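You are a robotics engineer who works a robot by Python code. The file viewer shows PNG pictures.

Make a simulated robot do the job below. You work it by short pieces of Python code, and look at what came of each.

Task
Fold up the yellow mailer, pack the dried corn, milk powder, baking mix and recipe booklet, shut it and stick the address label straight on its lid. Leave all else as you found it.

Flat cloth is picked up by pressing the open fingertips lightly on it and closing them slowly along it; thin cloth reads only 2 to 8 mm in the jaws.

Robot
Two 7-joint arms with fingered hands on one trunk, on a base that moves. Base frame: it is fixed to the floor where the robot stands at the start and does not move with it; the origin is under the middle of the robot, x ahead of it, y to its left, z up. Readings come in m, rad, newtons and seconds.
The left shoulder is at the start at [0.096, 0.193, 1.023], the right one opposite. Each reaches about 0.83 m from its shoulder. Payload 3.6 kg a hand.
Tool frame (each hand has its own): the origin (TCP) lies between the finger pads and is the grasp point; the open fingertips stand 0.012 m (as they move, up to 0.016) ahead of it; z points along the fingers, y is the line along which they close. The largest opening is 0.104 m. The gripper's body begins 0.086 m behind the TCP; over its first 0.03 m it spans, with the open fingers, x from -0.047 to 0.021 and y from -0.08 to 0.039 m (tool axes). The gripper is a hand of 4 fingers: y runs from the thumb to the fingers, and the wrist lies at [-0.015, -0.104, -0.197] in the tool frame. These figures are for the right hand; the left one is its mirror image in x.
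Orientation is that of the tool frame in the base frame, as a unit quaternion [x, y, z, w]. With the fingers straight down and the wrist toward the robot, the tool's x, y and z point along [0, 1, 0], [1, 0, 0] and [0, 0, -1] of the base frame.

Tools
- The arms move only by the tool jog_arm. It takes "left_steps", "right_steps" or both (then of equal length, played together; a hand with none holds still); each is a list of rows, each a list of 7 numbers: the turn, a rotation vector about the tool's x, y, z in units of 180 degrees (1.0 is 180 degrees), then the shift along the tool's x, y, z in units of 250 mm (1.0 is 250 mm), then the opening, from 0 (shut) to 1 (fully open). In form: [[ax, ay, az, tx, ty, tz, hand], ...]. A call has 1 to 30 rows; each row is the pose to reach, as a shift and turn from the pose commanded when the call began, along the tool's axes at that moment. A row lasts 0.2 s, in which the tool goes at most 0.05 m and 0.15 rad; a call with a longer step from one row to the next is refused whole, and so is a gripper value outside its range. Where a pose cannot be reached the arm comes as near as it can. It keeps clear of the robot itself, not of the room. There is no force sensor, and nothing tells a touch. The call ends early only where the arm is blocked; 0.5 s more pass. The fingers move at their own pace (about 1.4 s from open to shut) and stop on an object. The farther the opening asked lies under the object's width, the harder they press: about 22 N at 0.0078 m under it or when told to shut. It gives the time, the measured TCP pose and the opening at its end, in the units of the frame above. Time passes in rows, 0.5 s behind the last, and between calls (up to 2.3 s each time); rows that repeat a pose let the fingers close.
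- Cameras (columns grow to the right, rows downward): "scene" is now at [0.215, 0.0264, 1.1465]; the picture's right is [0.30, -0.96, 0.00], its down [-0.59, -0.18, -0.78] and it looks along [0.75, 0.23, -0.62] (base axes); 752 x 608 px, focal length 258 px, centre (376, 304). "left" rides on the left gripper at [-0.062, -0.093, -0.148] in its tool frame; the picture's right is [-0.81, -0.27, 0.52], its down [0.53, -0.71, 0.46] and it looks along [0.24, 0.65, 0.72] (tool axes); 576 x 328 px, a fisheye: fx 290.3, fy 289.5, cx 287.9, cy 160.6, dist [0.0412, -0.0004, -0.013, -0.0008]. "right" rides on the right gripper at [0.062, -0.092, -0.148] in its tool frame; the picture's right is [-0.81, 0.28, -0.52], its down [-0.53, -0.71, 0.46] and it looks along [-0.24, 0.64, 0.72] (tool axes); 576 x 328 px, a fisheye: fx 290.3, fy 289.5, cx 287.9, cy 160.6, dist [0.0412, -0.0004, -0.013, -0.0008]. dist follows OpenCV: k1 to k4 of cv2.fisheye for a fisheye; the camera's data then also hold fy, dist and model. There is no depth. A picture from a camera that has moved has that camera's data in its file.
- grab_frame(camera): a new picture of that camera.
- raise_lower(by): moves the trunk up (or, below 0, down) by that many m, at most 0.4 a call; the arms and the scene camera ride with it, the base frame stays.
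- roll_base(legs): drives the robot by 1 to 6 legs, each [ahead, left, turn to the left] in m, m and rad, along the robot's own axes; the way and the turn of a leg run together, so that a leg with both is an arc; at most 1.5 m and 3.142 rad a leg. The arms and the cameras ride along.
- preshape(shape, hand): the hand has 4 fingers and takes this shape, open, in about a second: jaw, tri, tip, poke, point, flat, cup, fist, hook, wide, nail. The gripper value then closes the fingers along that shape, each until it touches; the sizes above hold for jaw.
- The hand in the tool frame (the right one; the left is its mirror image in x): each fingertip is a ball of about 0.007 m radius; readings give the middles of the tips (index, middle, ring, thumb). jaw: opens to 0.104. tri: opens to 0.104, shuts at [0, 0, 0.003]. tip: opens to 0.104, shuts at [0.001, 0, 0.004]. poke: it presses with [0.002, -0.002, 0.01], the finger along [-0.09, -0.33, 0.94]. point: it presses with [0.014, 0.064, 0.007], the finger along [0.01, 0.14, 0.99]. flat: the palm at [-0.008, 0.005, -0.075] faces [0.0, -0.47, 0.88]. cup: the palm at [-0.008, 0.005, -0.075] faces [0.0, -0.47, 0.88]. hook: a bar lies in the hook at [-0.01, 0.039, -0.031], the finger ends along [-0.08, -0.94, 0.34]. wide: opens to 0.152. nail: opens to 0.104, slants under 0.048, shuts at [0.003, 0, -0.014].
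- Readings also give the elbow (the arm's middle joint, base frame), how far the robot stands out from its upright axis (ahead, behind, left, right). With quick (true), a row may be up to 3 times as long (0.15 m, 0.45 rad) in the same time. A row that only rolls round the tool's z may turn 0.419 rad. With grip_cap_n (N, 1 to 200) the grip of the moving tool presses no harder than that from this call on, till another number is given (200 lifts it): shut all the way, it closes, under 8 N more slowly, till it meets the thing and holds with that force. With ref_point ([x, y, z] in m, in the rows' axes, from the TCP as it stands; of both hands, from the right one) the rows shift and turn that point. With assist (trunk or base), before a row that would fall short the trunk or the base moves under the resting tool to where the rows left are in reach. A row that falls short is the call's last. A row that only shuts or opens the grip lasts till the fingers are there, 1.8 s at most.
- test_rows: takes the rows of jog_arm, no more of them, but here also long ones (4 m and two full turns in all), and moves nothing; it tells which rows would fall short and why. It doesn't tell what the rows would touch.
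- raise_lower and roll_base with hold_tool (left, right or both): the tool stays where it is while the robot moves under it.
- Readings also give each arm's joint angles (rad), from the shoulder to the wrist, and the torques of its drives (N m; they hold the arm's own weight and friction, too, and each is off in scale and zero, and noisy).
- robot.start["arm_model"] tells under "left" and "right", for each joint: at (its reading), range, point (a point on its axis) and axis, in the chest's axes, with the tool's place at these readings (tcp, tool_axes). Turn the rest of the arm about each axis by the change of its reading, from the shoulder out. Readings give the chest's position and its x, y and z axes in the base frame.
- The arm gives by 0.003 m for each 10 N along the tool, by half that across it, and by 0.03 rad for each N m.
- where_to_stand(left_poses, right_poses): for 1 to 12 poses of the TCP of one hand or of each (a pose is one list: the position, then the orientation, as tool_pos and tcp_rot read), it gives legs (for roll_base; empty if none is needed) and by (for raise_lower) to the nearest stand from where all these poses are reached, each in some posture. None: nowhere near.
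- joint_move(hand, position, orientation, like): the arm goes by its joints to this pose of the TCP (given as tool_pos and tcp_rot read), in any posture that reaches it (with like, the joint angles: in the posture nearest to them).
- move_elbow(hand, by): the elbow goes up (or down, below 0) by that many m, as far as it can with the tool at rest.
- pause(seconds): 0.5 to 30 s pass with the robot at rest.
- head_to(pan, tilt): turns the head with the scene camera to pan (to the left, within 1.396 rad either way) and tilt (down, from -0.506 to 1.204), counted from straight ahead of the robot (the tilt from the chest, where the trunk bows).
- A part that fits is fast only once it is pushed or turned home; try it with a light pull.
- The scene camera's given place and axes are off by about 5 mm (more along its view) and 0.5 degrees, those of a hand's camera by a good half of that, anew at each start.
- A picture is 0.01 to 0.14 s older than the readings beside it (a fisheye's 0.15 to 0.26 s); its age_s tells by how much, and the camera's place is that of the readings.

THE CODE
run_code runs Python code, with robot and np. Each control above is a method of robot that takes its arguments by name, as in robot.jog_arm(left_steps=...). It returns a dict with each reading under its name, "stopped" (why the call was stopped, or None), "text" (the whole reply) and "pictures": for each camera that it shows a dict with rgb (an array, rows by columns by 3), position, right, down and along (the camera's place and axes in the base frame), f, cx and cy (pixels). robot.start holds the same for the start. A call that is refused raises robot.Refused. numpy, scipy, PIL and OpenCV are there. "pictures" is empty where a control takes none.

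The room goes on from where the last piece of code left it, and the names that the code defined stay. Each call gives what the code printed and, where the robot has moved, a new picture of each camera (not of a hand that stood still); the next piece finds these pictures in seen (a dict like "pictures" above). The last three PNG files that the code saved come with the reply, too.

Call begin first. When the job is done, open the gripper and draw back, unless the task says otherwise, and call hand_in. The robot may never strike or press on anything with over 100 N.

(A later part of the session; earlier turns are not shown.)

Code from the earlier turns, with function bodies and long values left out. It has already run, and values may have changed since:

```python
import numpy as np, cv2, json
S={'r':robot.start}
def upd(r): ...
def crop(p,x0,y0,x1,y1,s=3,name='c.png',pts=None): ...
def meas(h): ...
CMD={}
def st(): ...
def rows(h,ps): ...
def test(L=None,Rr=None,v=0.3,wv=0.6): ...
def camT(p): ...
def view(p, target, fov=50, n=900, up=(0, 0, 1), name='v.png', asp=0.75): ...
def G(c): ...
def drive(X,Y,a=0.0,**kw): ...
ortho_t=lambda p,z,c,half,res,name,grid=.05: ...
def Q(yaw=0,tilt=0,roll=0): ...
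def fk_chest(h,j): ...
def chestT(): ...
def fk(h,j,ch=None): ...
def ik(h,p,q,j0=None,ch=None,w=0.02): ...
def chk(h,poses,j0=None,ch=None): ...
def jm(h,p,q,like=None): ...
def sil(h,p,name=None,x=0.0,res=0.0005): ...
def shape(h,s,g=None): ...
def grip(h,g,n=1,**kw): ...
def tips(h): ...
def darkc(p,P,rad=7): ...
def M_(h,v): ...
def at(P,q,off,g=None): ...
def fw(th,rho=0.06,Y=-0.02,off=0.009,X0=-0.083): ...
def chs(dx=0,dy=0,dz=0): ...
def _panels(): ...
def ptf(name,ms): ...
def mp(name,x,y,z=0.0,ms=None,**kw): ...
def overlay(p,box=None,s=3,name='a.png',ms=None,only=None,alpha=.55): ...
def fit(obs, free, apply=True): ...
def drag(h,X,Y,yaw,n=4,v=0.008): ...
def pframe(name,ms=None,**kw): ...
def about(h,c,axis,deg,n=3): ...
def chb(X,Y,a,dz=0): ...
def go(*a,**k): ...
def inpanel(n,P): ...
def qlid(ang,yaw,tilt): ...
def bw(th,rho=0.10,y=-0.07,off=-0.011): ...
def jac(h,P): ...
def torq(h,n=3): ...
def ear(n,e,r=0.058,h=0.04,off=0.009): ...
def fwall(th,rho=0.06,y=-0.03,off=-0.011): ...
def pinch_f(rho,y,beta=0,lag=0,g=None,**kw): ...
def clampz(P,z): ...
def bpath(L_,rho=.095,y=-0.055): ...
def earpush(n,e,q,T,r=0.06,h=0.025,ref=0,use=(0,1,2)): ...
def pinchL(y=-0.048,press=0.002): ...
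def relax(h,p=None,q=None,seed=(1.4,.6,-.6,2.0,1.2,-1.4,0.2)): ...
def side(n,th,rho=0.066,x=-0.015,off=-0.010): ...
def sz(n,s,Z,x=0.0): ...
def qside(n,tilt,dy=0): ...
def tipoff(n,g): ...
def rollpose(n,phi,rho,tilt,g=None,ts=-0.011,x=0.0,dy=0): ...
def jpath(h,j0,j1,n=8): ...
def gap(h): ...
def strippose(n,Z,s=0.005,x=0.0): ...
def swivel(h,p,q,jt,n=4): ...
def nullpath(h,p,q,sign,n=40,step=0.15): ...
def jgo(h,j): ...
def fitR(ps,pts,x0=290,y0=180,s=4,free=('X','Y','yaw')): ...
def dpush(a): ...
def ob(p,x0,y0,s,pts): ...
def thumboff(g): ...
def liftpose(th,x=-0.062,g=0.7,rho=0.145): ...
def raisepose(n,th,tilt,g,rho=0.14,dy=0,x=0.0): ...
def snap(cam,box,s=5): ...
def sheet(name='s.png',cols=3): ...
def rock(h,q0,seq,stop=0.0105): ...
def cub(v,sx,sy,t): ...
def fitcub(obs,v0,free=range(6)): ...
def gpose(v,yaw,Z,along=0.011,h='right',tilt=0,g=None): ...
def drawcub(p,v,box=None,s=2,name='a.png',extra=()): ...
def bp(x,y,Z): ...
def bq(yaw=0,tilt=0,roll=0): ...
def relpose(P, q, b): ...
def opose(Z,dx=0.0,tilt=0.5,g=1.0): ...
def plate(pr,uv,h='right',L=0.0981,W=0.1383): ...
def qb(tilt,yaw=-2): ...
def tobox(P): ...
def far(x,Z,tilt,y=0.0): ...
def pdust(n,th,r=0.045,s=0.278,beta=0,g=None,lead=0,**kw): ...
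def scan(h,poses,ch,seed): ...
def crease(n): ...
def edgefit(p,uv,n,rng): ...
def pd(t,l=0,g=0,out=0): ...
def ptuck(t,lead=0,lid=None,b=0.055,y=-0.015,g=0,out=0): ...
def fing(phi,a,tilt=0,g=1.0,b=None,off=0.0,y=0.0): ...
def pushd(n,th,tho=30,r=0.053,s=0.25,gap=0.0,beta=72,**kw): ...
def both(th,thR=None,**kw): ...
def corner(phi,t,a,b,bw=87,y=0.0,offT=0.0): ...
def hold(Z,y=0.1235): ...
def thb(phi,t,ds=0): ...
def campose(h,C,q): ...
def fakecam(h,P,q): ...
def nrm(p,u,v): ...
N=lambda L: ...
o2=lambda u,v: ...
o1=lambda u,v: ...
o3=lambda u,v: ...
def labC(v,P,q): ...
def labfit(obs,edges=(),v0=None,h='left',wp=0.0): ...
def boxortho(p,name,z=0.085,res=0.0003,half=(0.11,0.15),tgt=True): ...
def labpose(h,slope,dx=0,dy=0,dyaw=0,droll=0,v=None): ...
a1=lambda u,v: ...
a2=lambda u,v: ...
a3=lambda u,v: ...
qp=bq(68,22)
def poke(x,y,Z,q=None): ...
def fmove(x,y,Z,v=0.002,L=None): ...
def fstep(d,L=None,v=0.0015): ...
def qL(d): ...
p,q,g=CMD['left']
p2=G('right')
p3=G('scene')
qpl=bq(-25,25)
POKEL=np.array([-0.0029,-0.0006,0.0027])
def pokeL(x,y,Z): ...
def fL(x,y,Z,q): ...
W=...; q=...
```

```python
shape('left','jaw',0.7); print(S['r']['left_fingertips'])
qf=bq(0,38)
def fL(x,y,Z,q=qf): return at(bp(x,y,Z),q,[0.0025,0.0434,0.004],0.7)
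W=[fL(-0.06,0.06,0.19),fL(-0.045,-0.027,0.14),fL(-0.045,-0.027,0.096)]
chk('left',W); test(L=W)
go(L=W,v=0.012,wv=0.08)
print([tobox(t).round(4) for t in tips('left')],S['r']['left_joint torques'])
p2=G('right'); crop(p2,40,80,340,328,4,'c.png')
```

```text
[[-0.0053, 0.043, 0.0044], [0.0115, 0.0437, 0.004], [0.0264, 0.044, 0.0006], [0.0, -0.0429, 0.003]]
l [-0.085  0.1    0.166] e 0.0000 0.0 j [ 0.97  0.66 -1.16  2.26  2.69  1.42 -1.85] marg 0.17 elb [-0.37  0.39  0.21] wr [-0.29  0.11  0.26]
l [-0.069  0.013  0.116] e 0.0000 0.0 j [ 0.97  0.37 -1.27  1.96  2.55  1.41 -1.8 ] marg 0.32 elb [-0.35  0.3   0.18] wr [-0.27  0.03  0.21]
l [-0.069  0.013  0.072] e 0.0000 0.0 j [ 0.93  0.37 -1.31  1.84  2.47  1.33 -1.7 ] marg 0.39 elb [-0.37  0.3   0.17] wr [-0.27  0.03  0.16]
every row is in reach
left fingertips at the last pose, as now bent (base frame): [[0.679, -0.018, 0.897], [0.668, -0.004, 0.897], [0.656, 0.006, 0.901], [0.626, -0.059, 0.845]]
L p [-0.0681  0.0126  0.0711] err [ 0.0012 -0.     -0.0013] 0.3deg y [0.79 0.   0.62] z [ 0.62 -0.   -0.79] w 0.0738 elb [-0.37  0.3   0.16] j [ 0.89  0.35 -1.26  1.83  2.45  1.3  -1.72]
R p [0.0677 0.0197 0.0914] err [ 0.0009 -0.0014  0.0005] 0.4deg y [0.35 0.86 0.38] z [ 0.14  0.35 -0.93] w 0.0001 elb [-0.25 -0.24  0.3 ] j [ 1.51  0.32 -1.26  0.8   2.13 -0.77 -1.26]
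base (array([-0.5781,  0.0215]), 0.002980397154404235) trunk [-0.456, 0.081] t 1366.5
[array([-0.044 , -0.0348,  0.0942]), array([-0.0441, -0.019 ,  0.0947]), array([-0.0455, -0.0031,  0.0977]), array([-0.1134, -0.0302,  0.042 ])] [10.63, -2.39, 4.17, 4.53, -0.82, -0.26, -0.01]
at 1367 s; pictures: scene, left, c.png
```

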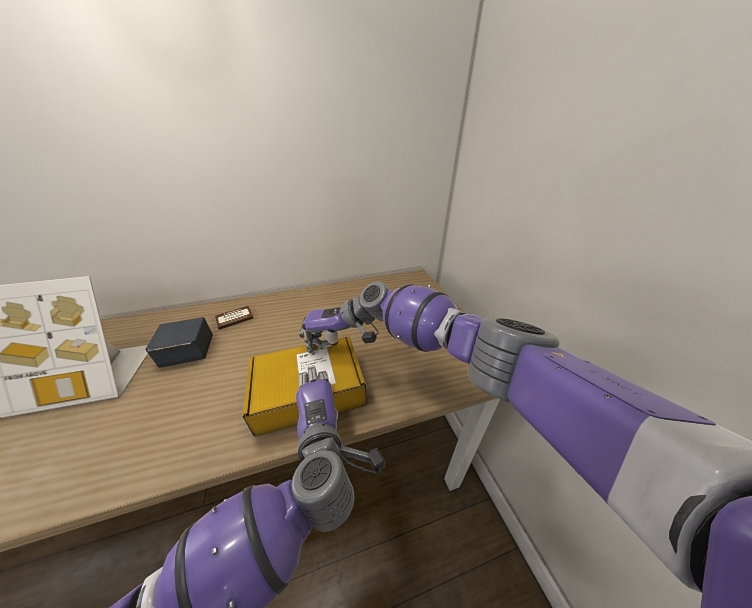

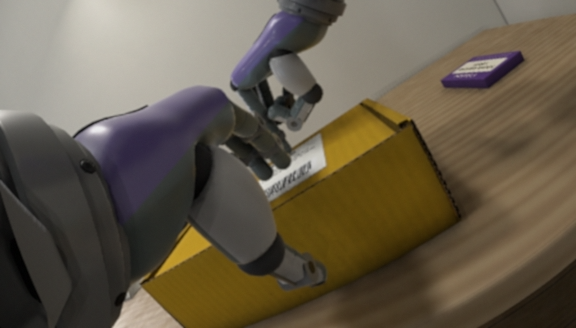

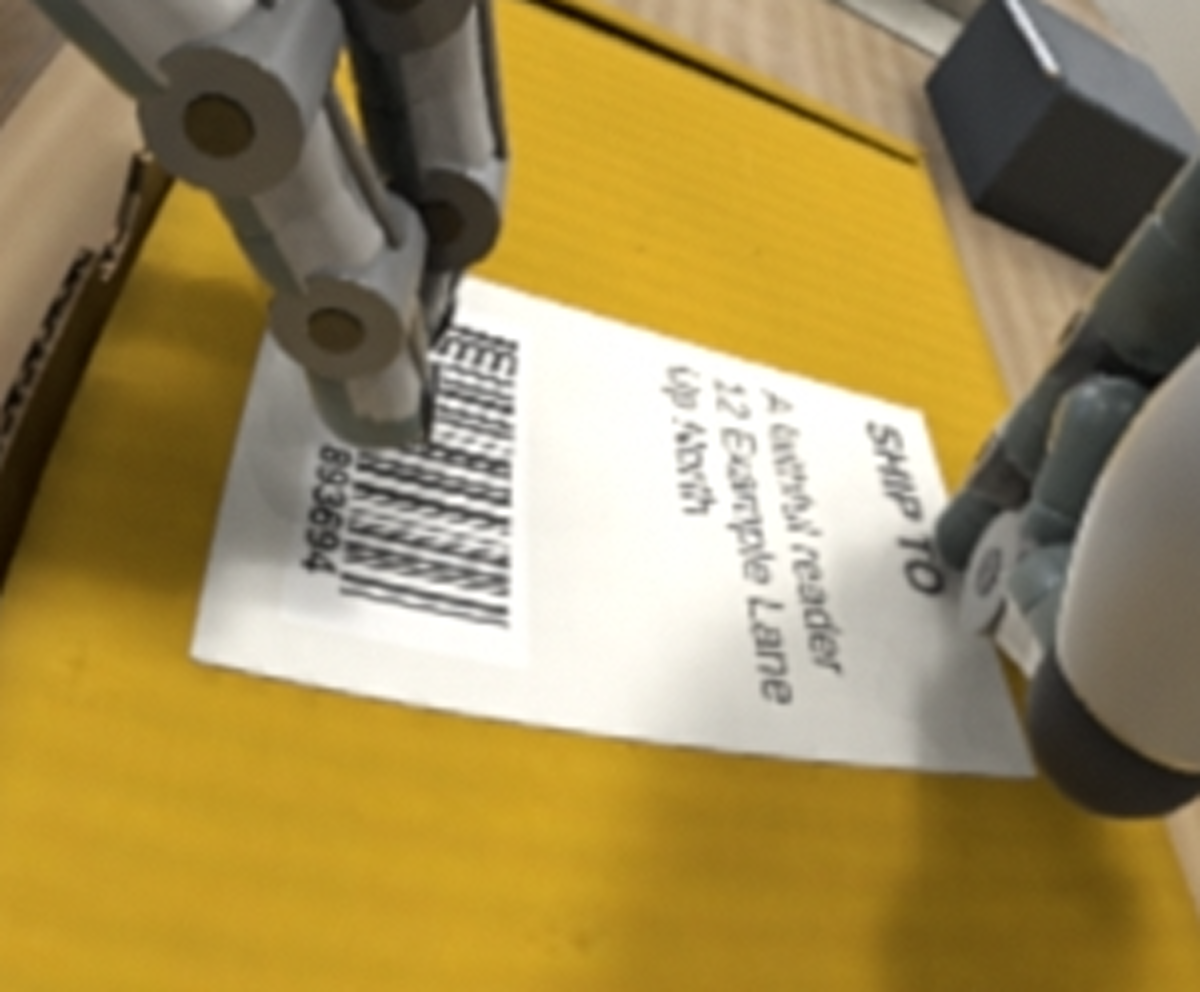

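```python
def lstep(d,v=0.0015):
    p,q,g=CMD['left']
    go(L=[(p+np.array(d),q,g)],v=v,wv=0.03,show=False); print('tips',[tobox(t).round(4).tolist() for t in tips('left')[:2]],'err',(meas('left')[0]-CMD['left'][0]).round(4),'tq',S['r']['left_joint torques'])
for d in (0.004,0.002,0.002): lstep([0,0,-d])
p2=G('right'); crop(p2,40,80,340,328,4,'c.png'); pA=p2
```

```text
tips [[-0.0442, -0.0359, 0.0926], [-0.0443, -0.0201, 0.0931]] err [ 0.0009 -0.001   0.0011] tq [10.52, -3.29, 4.14, 4.18, -0.89, -0.3, 0.02]
tips [[-0.0444, -0.0363, 0.0899], [-0.0445, -0.0205, 0.0904]] err [ 0.0007 -0.0014  0.0004] tq [10.71, -3.38, 4.05, 4.24, -0.91, -0.21, 0.0]
tips [[-0.0445, -0.0357, 0.0871], [-0.0446, -0.0199, 0.0876]] err [ 0.0006 -0.0009 -0.0004] tq [10.76, -3.39, 4.2, 4.26, -0.91, -0.28, 0.02]
at 1369 s; pictures: scene, left, c.png
```

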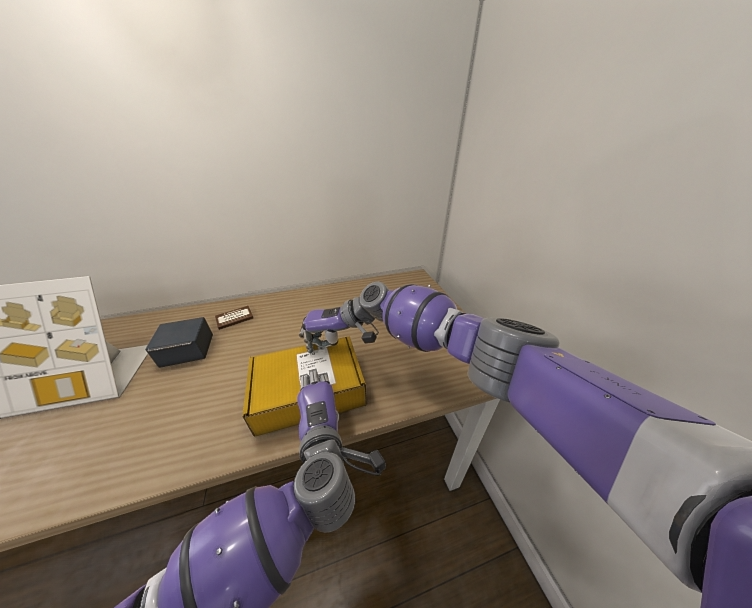

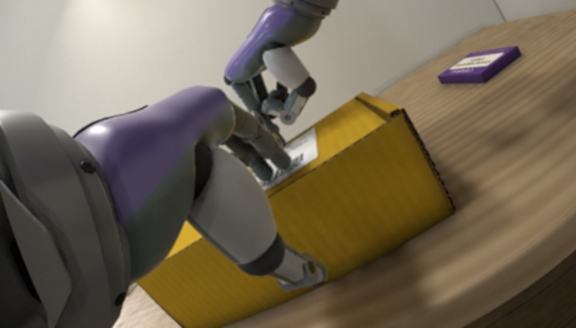

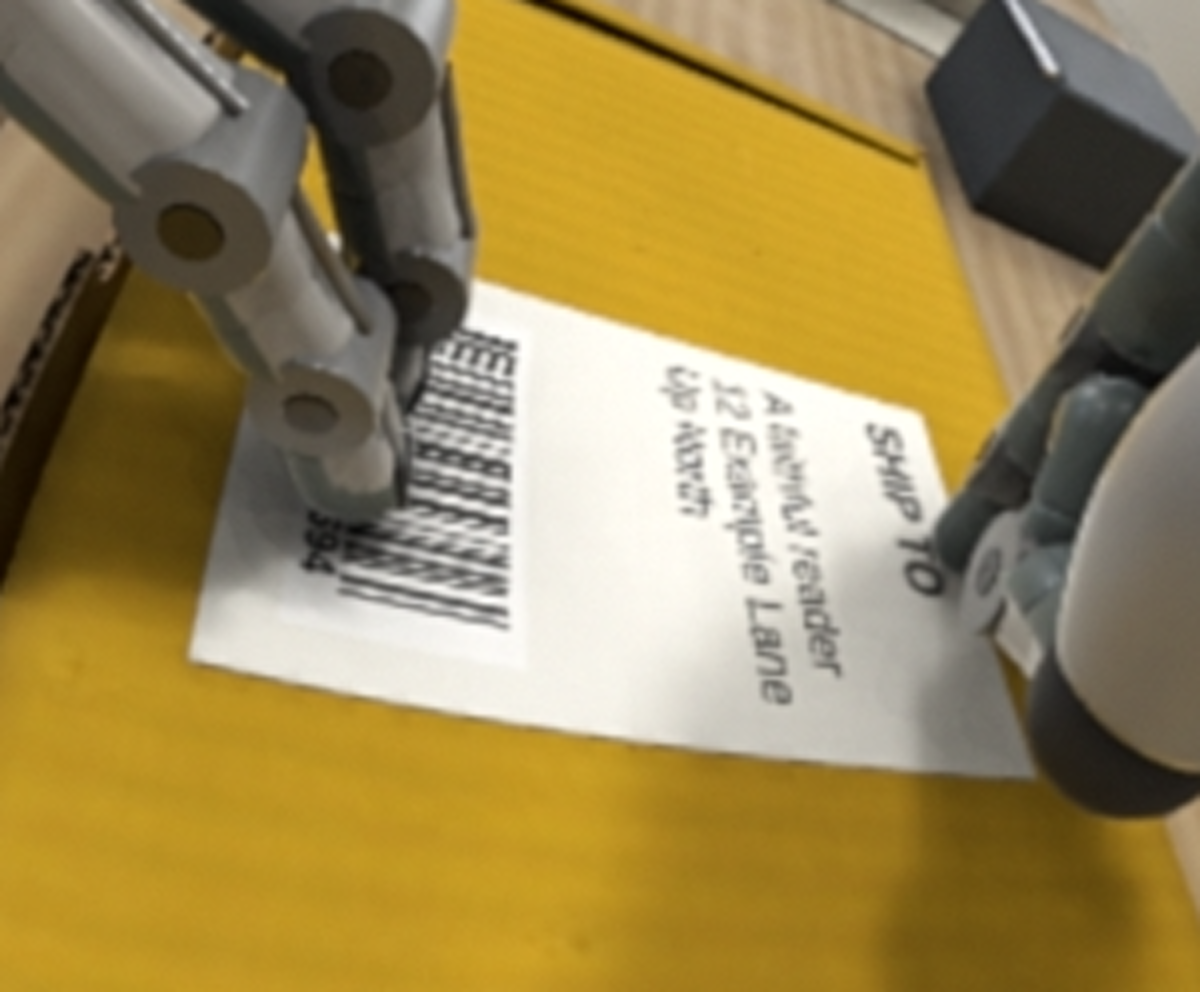

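```python
lstep([0,0.0022,-0.0008],v=0.0007)
p2=G('right'); crop(p2,40,80,340,328,4,'c.png')
d=np.abs(p2['rgb'].astype(int)-pA['rgb'].astype(int)).clip(0,80)*3
crop(d.astype(np.uint8),40,80,340,328,3,'a.png')
```

```text
tips [[-0.0454, -0.0333, 0.0859], [-0.0448, -0.0168, 0.0866]] err [-0.0003 -0.0007 -0.0008] tq [10.84, -2.2, 4.16, 4.7, -0.73, -0.22, -0.02]
at 1370 s; pictures: scene, c.png, a.png
```

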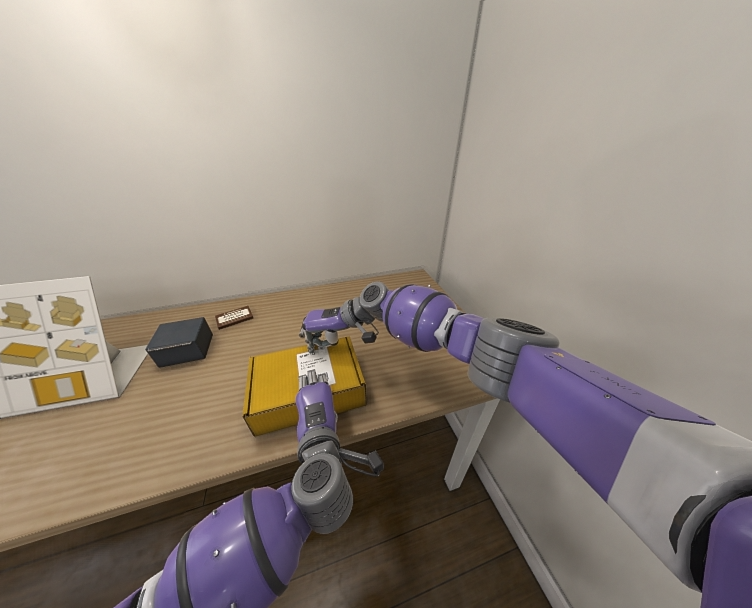

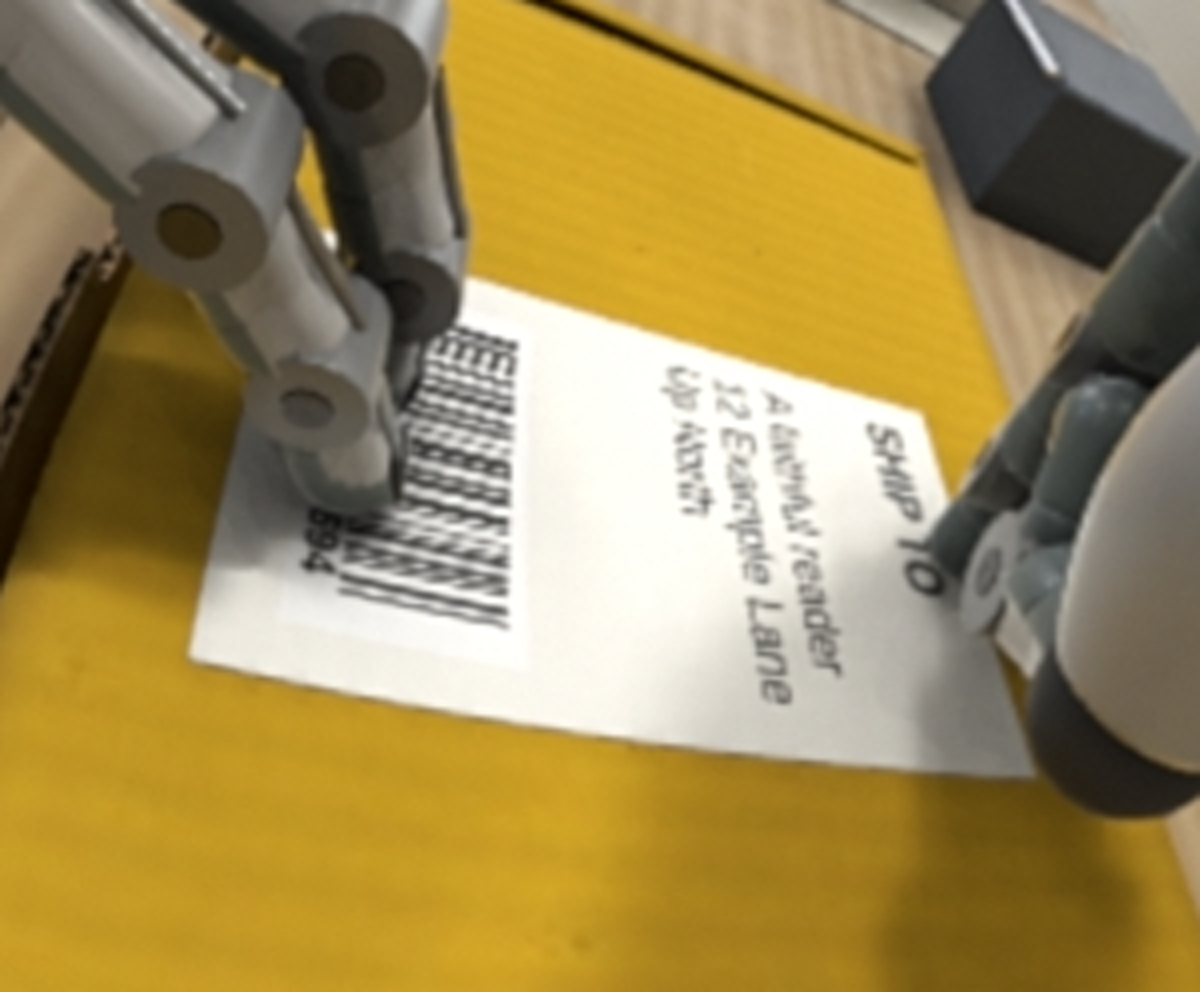

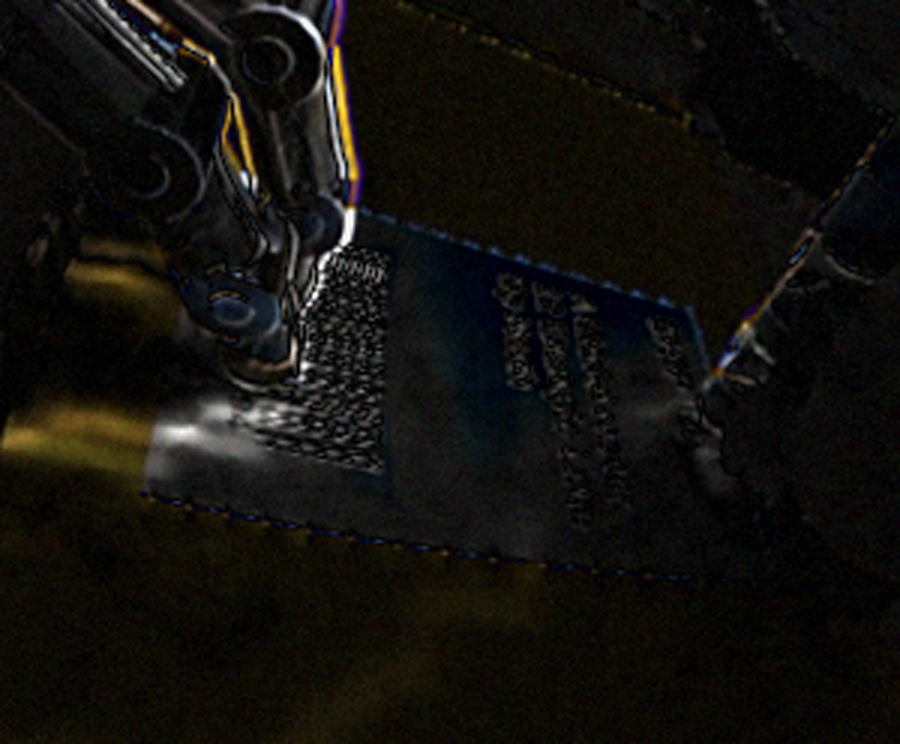

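```python
lstep([0,0,-0.0015]); lstep([0,0,-0.0015])
p2=G('right'); crop(p2,40,80,340,328,4,'c.png'); pA=p2
```

```text
tips [[-0.0434, -0.0337, 0.0859], [-0.0431, -0.0158, 0.0858]] err [ 0.0015  0.0003 -0.0001] tq [10.15, -2.95, 3.95, 3.83, -0.71, -0.23, 0.04]
tips [[-0.0448, -0.0331, 0.0857], [-0.0444, -0.0152, 0.0856]] err [0.0001 0.0009 0.0012] tq [9.44, -2.71, 3.42, 3.66, -0.46, -0.11, 0.0]
at 1371 s; pictures: scene, c.png
```

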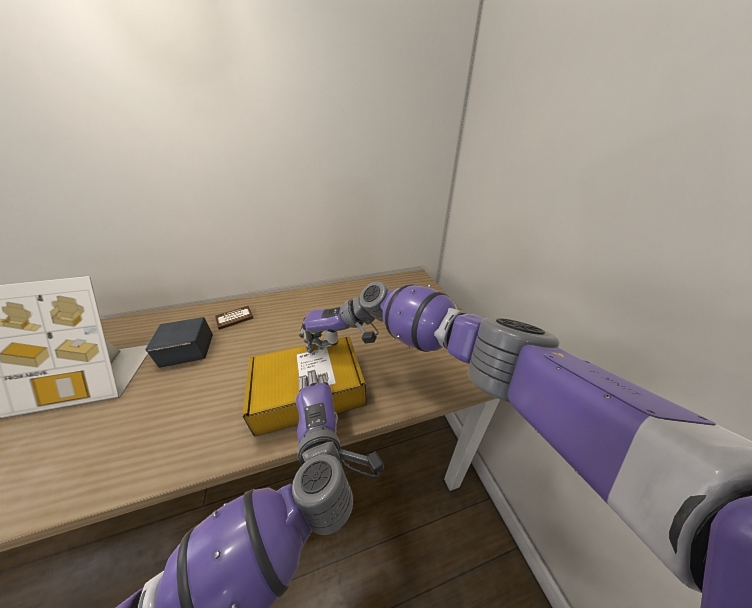

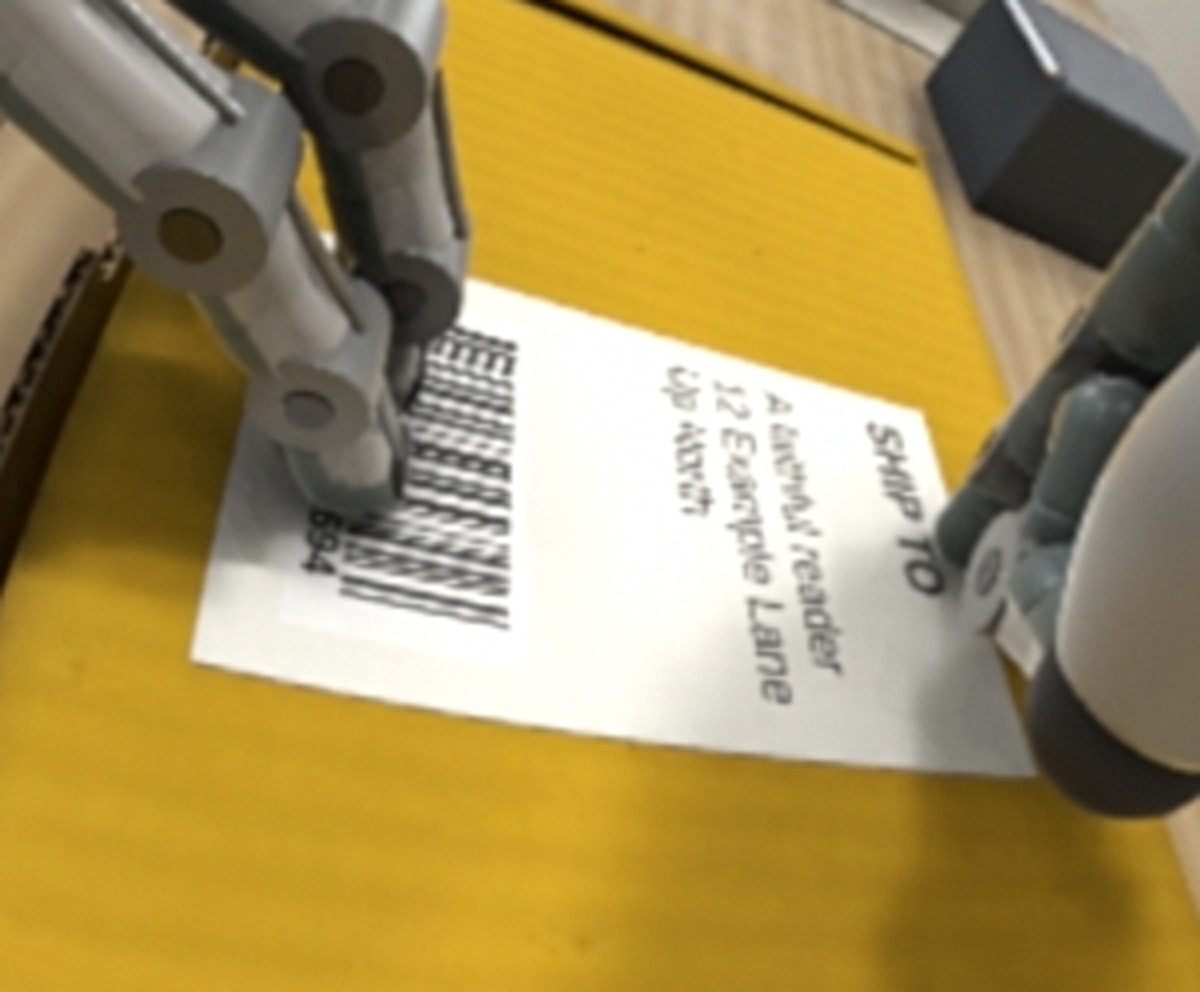

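```python
lstep([0,0.004,0],v=0.001)
p2=G('right'); crop(p2,40,80,340,328,4,'c.png')
d=np.abs(p2['rgb'].astype(int)-pA['rgb'].astype(int)).clip(0,80)*3
crop(d.astype(np.uint8),40,80,340,328,3,'a.png')
```

```text
tips [[-0.046, -0.0311, 0.0849], [-0.0453, -0.014, 0.0865]] err [-0.0002 -0.0018  0.0009] tq [9.03, -0.69, 3.6, 2.96, 0.02, 0.22, -0.03]
at 1372 s; pictures: scene, c.png, a.png
```

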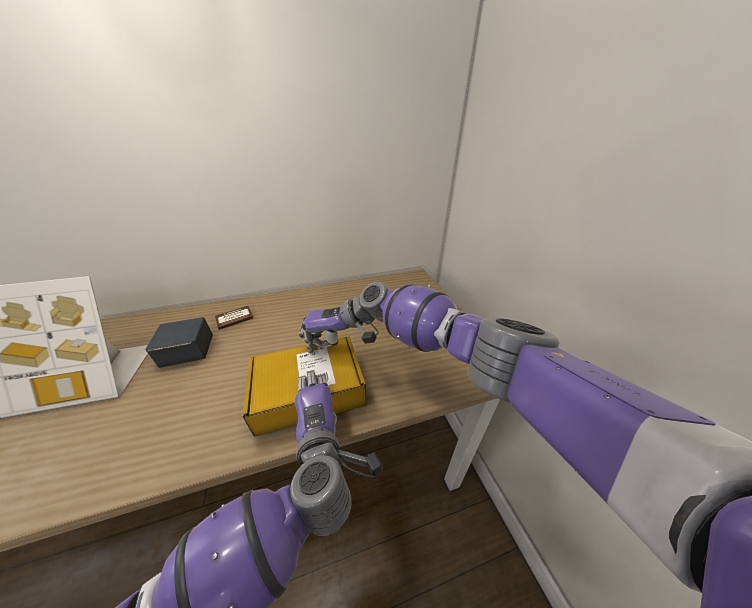

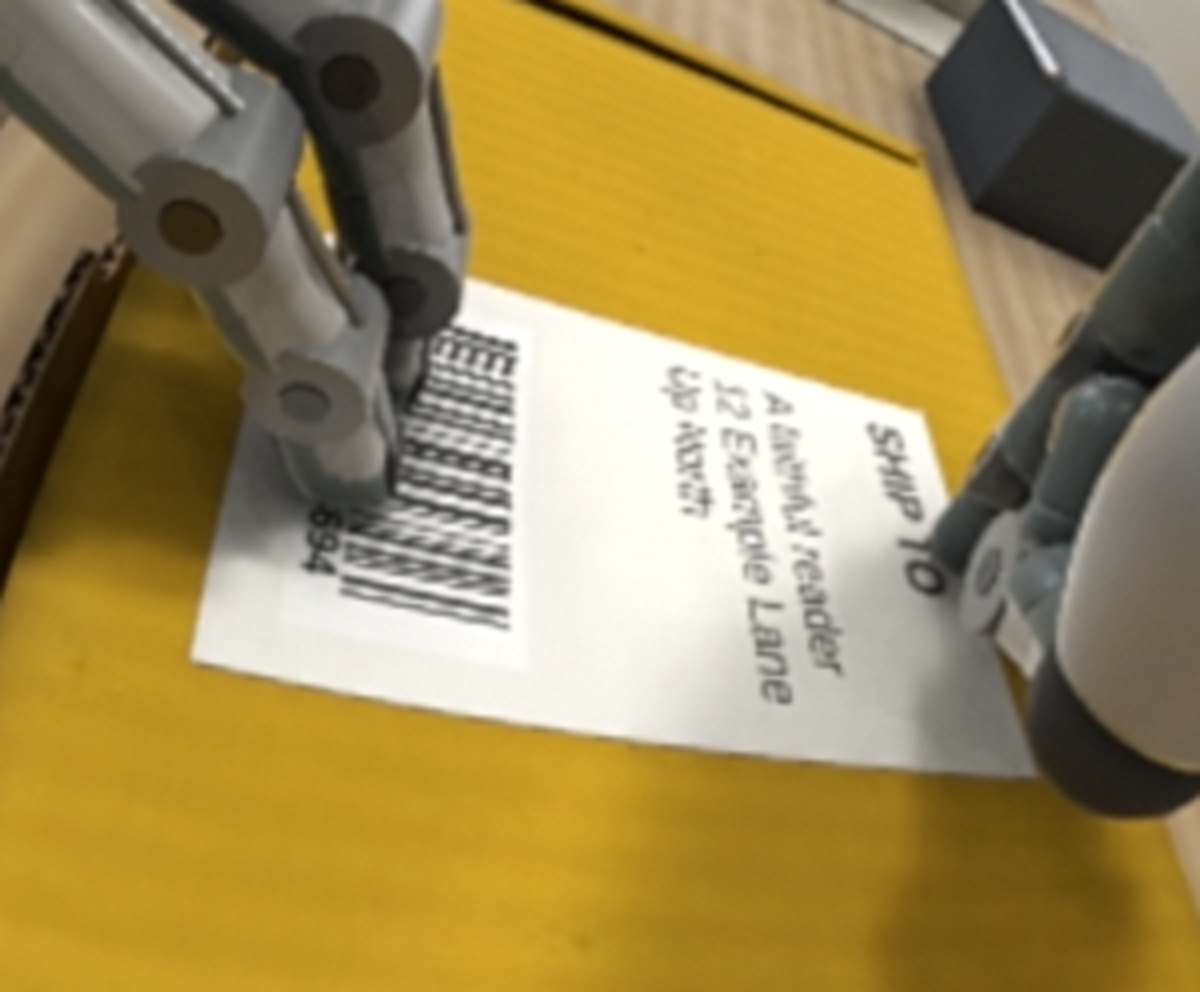

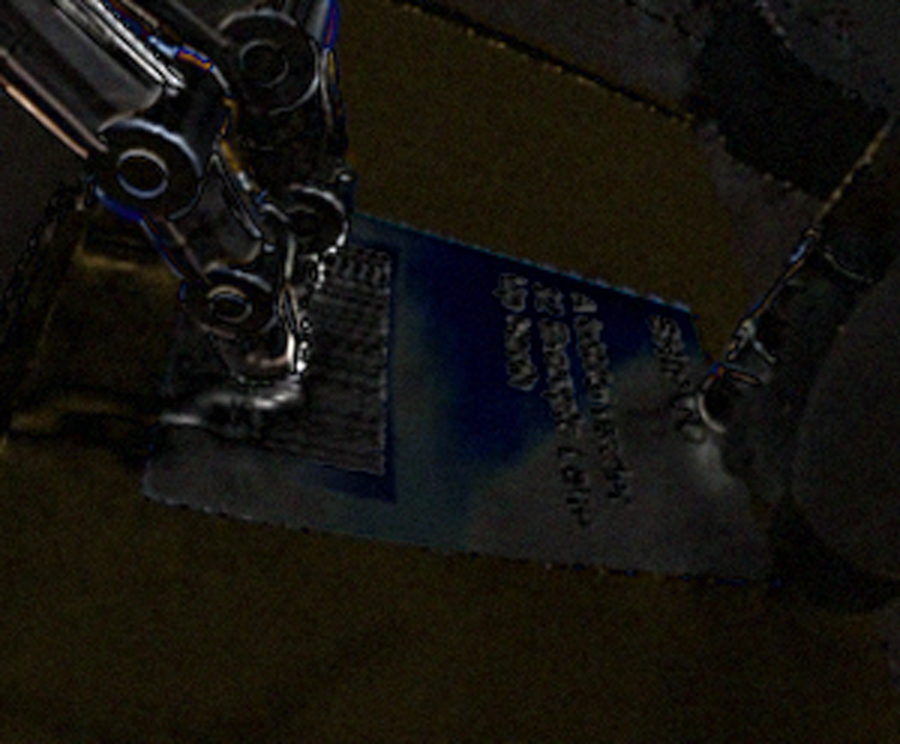

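```python
lstep([0,-0.003,-0.002]); fstep([0,0,-0.003])
upd(robot.pause(seconds=2)); print(S['r']['left_joint torques'],S['r']['right_joint torques'])
p,q,g=CMD['left']
go(L=[(p+[0,0,0.008],q,g)],v=0.002,show=False)
go(L=[(p+[-0.005,0,0.07],q,g),(np.array([-0.06,0.2,0.19]),Q(-15,50),g)],v=0.018,wv=0.06)
p3=G('scene'); i3=boxortho(p3,'b.png')
```

```text
tips [[-0.0448, -0.031, 0.0841], [-0.0462, -0.0148, 0.0851]] err [-0.0009  0.0008  0.0024] tq [7.9, -2.5, 2.54, 2.7, 0.39, -0.19, 0.0]
tip [ 0.0519 -0.0191  0.0879] [0.0021, -0.0002, 0.0028] err [-0.0009  0.0008  0.0027] tq [13.93, 1.29, 3.34, -0.81, 0.09, 0.12, -0.07]
[7.5, -2.19, 2.2, 2.8, 0.67, -0.27, -0.03] [13.75, 1.51, 2.69, -1.05, -0.13, 0.08, -0.05]
L p [-0.0613  0.1973  0.1891] err [-0.0013 -0.0027 -0.0009] 0.3deg y [ 0.63 -0.16  0.76] z [ 0.74 -0.2  -0.65] w 0.074 elb [-0.44  0.49  0.3 ] j [ 0.85  1.14 -1.    2.19  2.45  0.71 -1.41]
R p [0.0672 0.022  0.0922] err [0.0005 0.0009 0.0043] 0.5deg y [0.35 0.86 0.38] z [ 0.14  0.35 -0.93] w 0.0001 elb [-0.25 -0.24  0.3 ] j [ 1.51  0.32 -1.25  0.79  2.14 -0.77 -1.26]
base (array([-0.5781,  0.0215]), 0.002980397154404235) trunk [-0.456, 0.081] t 1381.2
at 1381 s; pictures: scene, left, b.png
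```

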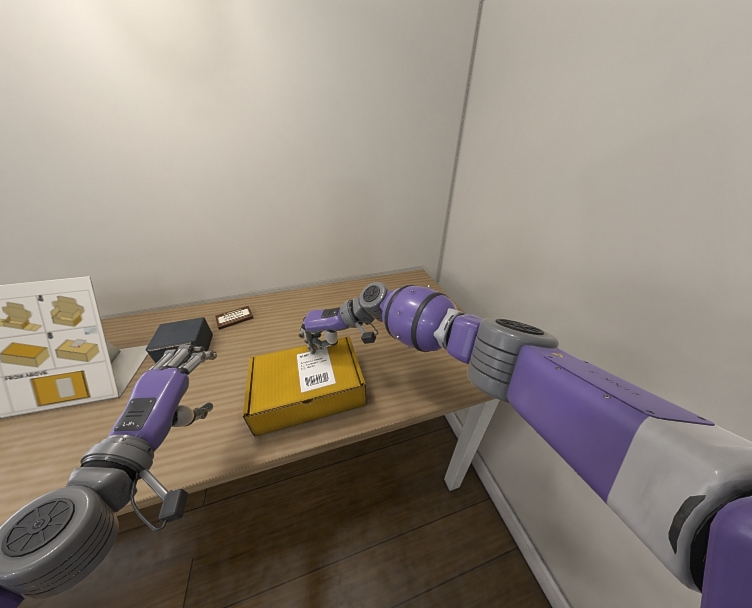

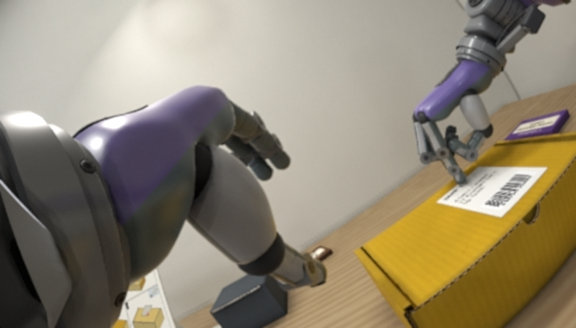

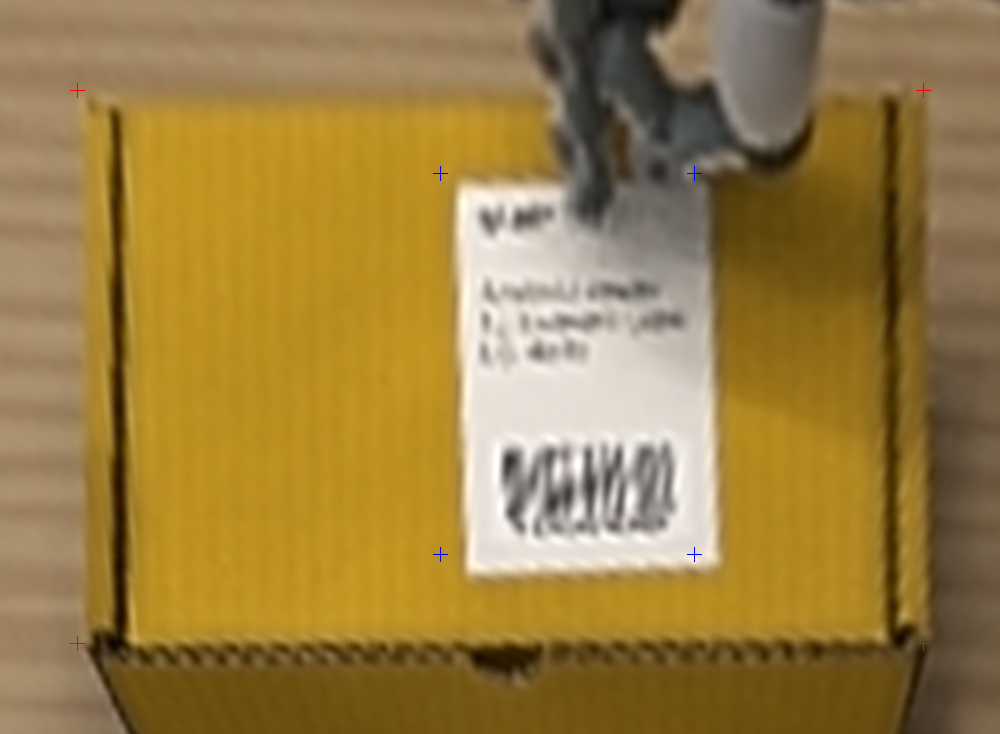

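```python
PC=np.array([0.0029,-0.0006,0.0027])
def pk(x,y,Z): return at(bp(x,y,Z),qp,PC,1.0)
p,q,g=CMD['right']
go(Rr=[(p+[0,0,0.016],q,g)],v=0.003,show=False)
spots=[(0.0,-0.023),(0.044,0.003),(0.044,-0.048),(-0.044,-0.049),(-0.044,0.001)]
test(Rr=[pk(x,y,0.09) for x,y in spots])
for x,y in spots:
    z=0.0876+0.036*x
    go(Rr=[pk(x,y,z+0.012)],v=0.012,show=False)
    t0=S['r']['right_joint torques']
    go(Rr=[pk(x,y,z+0.002)],v=0.004,show=False)
    go(Rr=[pk(x,y,z-0.0038)],v=0.0015,show=False)
    upd(robot.pause(seconds=1.0))
    print((x,y),'tip',tobox(tips('right')[0]).round(4),'dtq',(np.array(S['r']['right_joint torques'])-t0).round(1))
    go(Rr=[pk(x,y,z+0.012)],v=0.004,show=False)
go(Rr=[pk(0.03,-0.07,0.17)],v=0.015)
p2=G('right'); p3=G('scene')
i2=boxortho(p2,'a.png',z=0.082); i3=boxortho(p3,'b.png')
```

```text
every row is in reach
right fingertips at the last pose, as now bent (base frame): [[0.654, 0.011, 0.891], [0.673, -0.006, 0.936], [0.69, -0.006, 0.942], [0.658, -0.008, 0.931]]
(0.0, -0.023) tip [-0.001  -0.0213  0.0875] dtq [-2.1  0.7 -2.  -0.7 -0.6 -0.3 -0. ]
(0.044, 0.003) tip [0.0444 0.0021 0.0875] dtq [-3.  -0.3 -1.7 -1.1 -0.6 -0.1 -0.2]
(0.044, -0.048) tip [ 0.0442 -0.0453  0.0877] dtq [-2.1  0.5 -1.8 -0.8 -0.7  0.  -0.1]
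(-0.044, -0.049) tip [-0.0427 -0.0468  0.0857] dtq [-2.7  0.5 -3.4  0.1 -0.6 -0.6 -0.1]
(-0.044, 0.001) tip [-0.0434  0.0032  0.0862] dtq [-3.   0.4 -2.4 -1.6 -0.6 -0.6 -0.3]
L p [-0.0601  0.1995  0.1891] err [-0.0001 -0.0005 -0.0009] 0.5deg y [ 0.63 -0.16  0.76] z [ 0.74 -0.2  -0.65] w 0.074 elb [-0.44  0.49  0.3 ] j [ 0.85  1.14 -1.    2.2   2.45  0.71 -1.41]
R p [ 0.0459 -0.0282  0.1731] err [0.0008 0.0008 0.0004] 0.2deg y [0.35 0.86 0.38] z [ 0.14  0.35 -0.93] w 0.0001 elb [-0.26 -0.32  0.34] j [ 1.61  0.6  -1.29  1.17  2.09 -0.78 -1.01]
base (array([-0.5781,  0.0215]), 0.002980397154404235) trunk [-0.456, 0.081] t 1414.5
at 1415 s; pictures: scene, right, a.png, b.png
```

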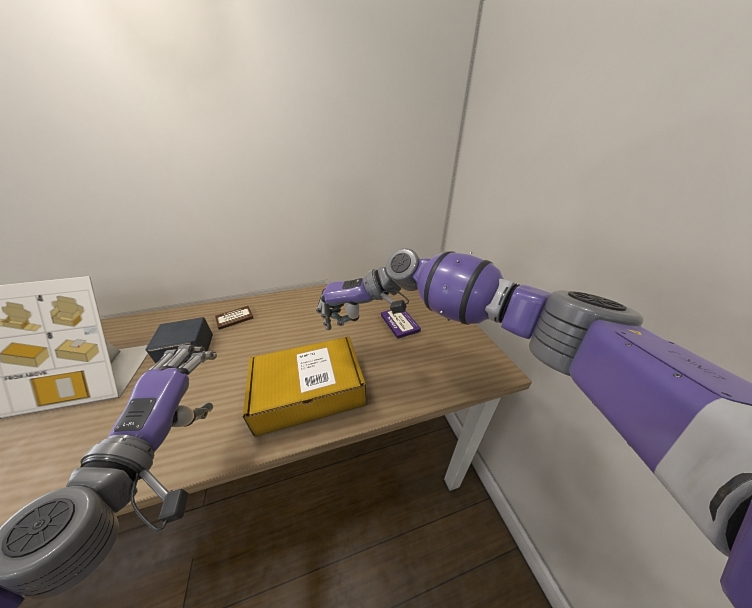

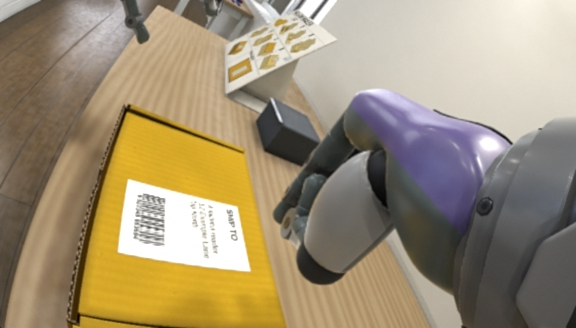

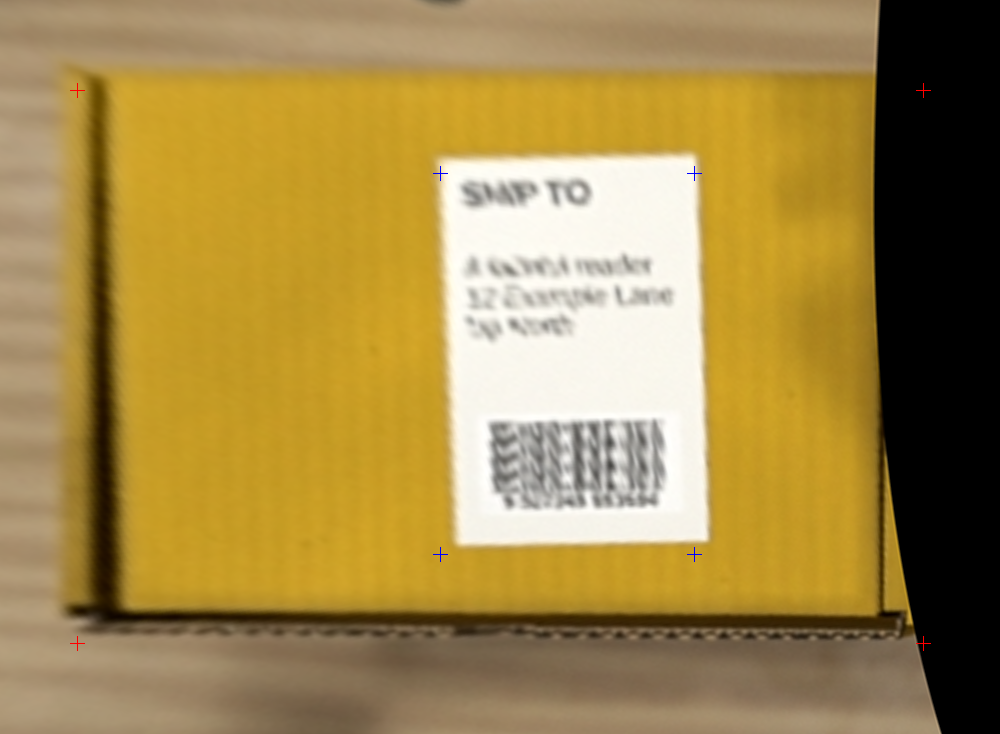

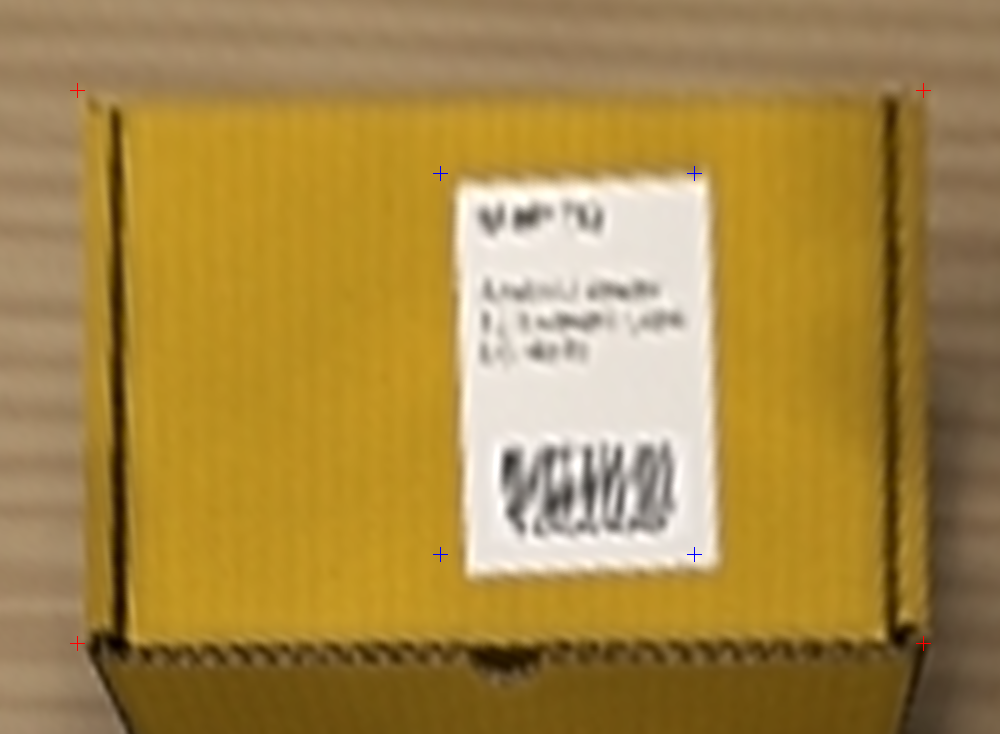

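```python
pS=p3
x,y=-0.01,-0.023; z=0.0876+0.036*x
go(Rr=[pk(x,y,z+0.012)],v=0.015,show=False)
t0=np.array(S['r']['right_joint torques'])
go(Rr=[pk(x,y,z+0.002)],v=0.004,show=False)
go(Rr=[pk(x,y,z-0.0016)],v=0.001,show=False)
print('tip',tobox(tips('right')[0]).round(4),'dtq',(np.array(S['r']['right_joint torques'])-t0).round(1))
for dx in (0.004,0.008):
    go(Rr=[pk(x+dx,y,z-0.0016+0.036*dx)],v=0.001,show=False)
    print('tip',tobox(tips('right')[0]).round(4),'dtq',(np.array(S['r']['right_joint torques'])-t0).round(1))
go(Rr=[pk(x+0.008,y,z+0.012)],v=0.004,show=False)
go(Rr=[pk(0.03,-0.07,0.17)],v=0.015)
p2=G('right'); p3=G('scene')
i2=boxortho(p2,'a.png',z=0.082); i3=boxortho(p3,'b.png')
```

```text
tip [-0.0084 -0.0219  0.0876] dtq [-1.3 -0.7 -1.1 -0.7 -0.2 -0.  -0. ]
tip [-0.0041 -0.0201  0.087 ] dtq [-1.  -0.4 -2.  -1.2 -0.4 -0.3  0.1]
tip [-0.0083 -0.031   0.0887] dtq [-0.4  0.4 -1.5 -0.9 -0.4  0.   0. ]
L p [-0.0602  0.1994  0.1892] err [-0.0002 -0.0006 -0.0008] 0.4deg y [ 0.63 -0.16  0.76] z [ 0.74 -0.2  -0.65] w 0.074 elb [-0.44  0.49  0.3 ] j [ 0.85  1.14 -1.    2.2   2.45  0.71 -1.41]
R p [ 0.0438 -0.0298  0.1718] err [-0.0013 -0.0008 -0.0009] 0.1deg y [0.35 0.86 0.37] z [ 0.14  0.35 -0.93] w 0.0001 elb [-0.27 -0.32  0.34] j [ 1.62  0.6  -1.31  1.17  2.11 -0.77 -1.02]
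base (array([-0.5781,  0.0215]), 0.002980397154404235) trunk [-0.456, 0.081] t 1424.1
at 1424 s; pictures: scene, a.png, b.png
```

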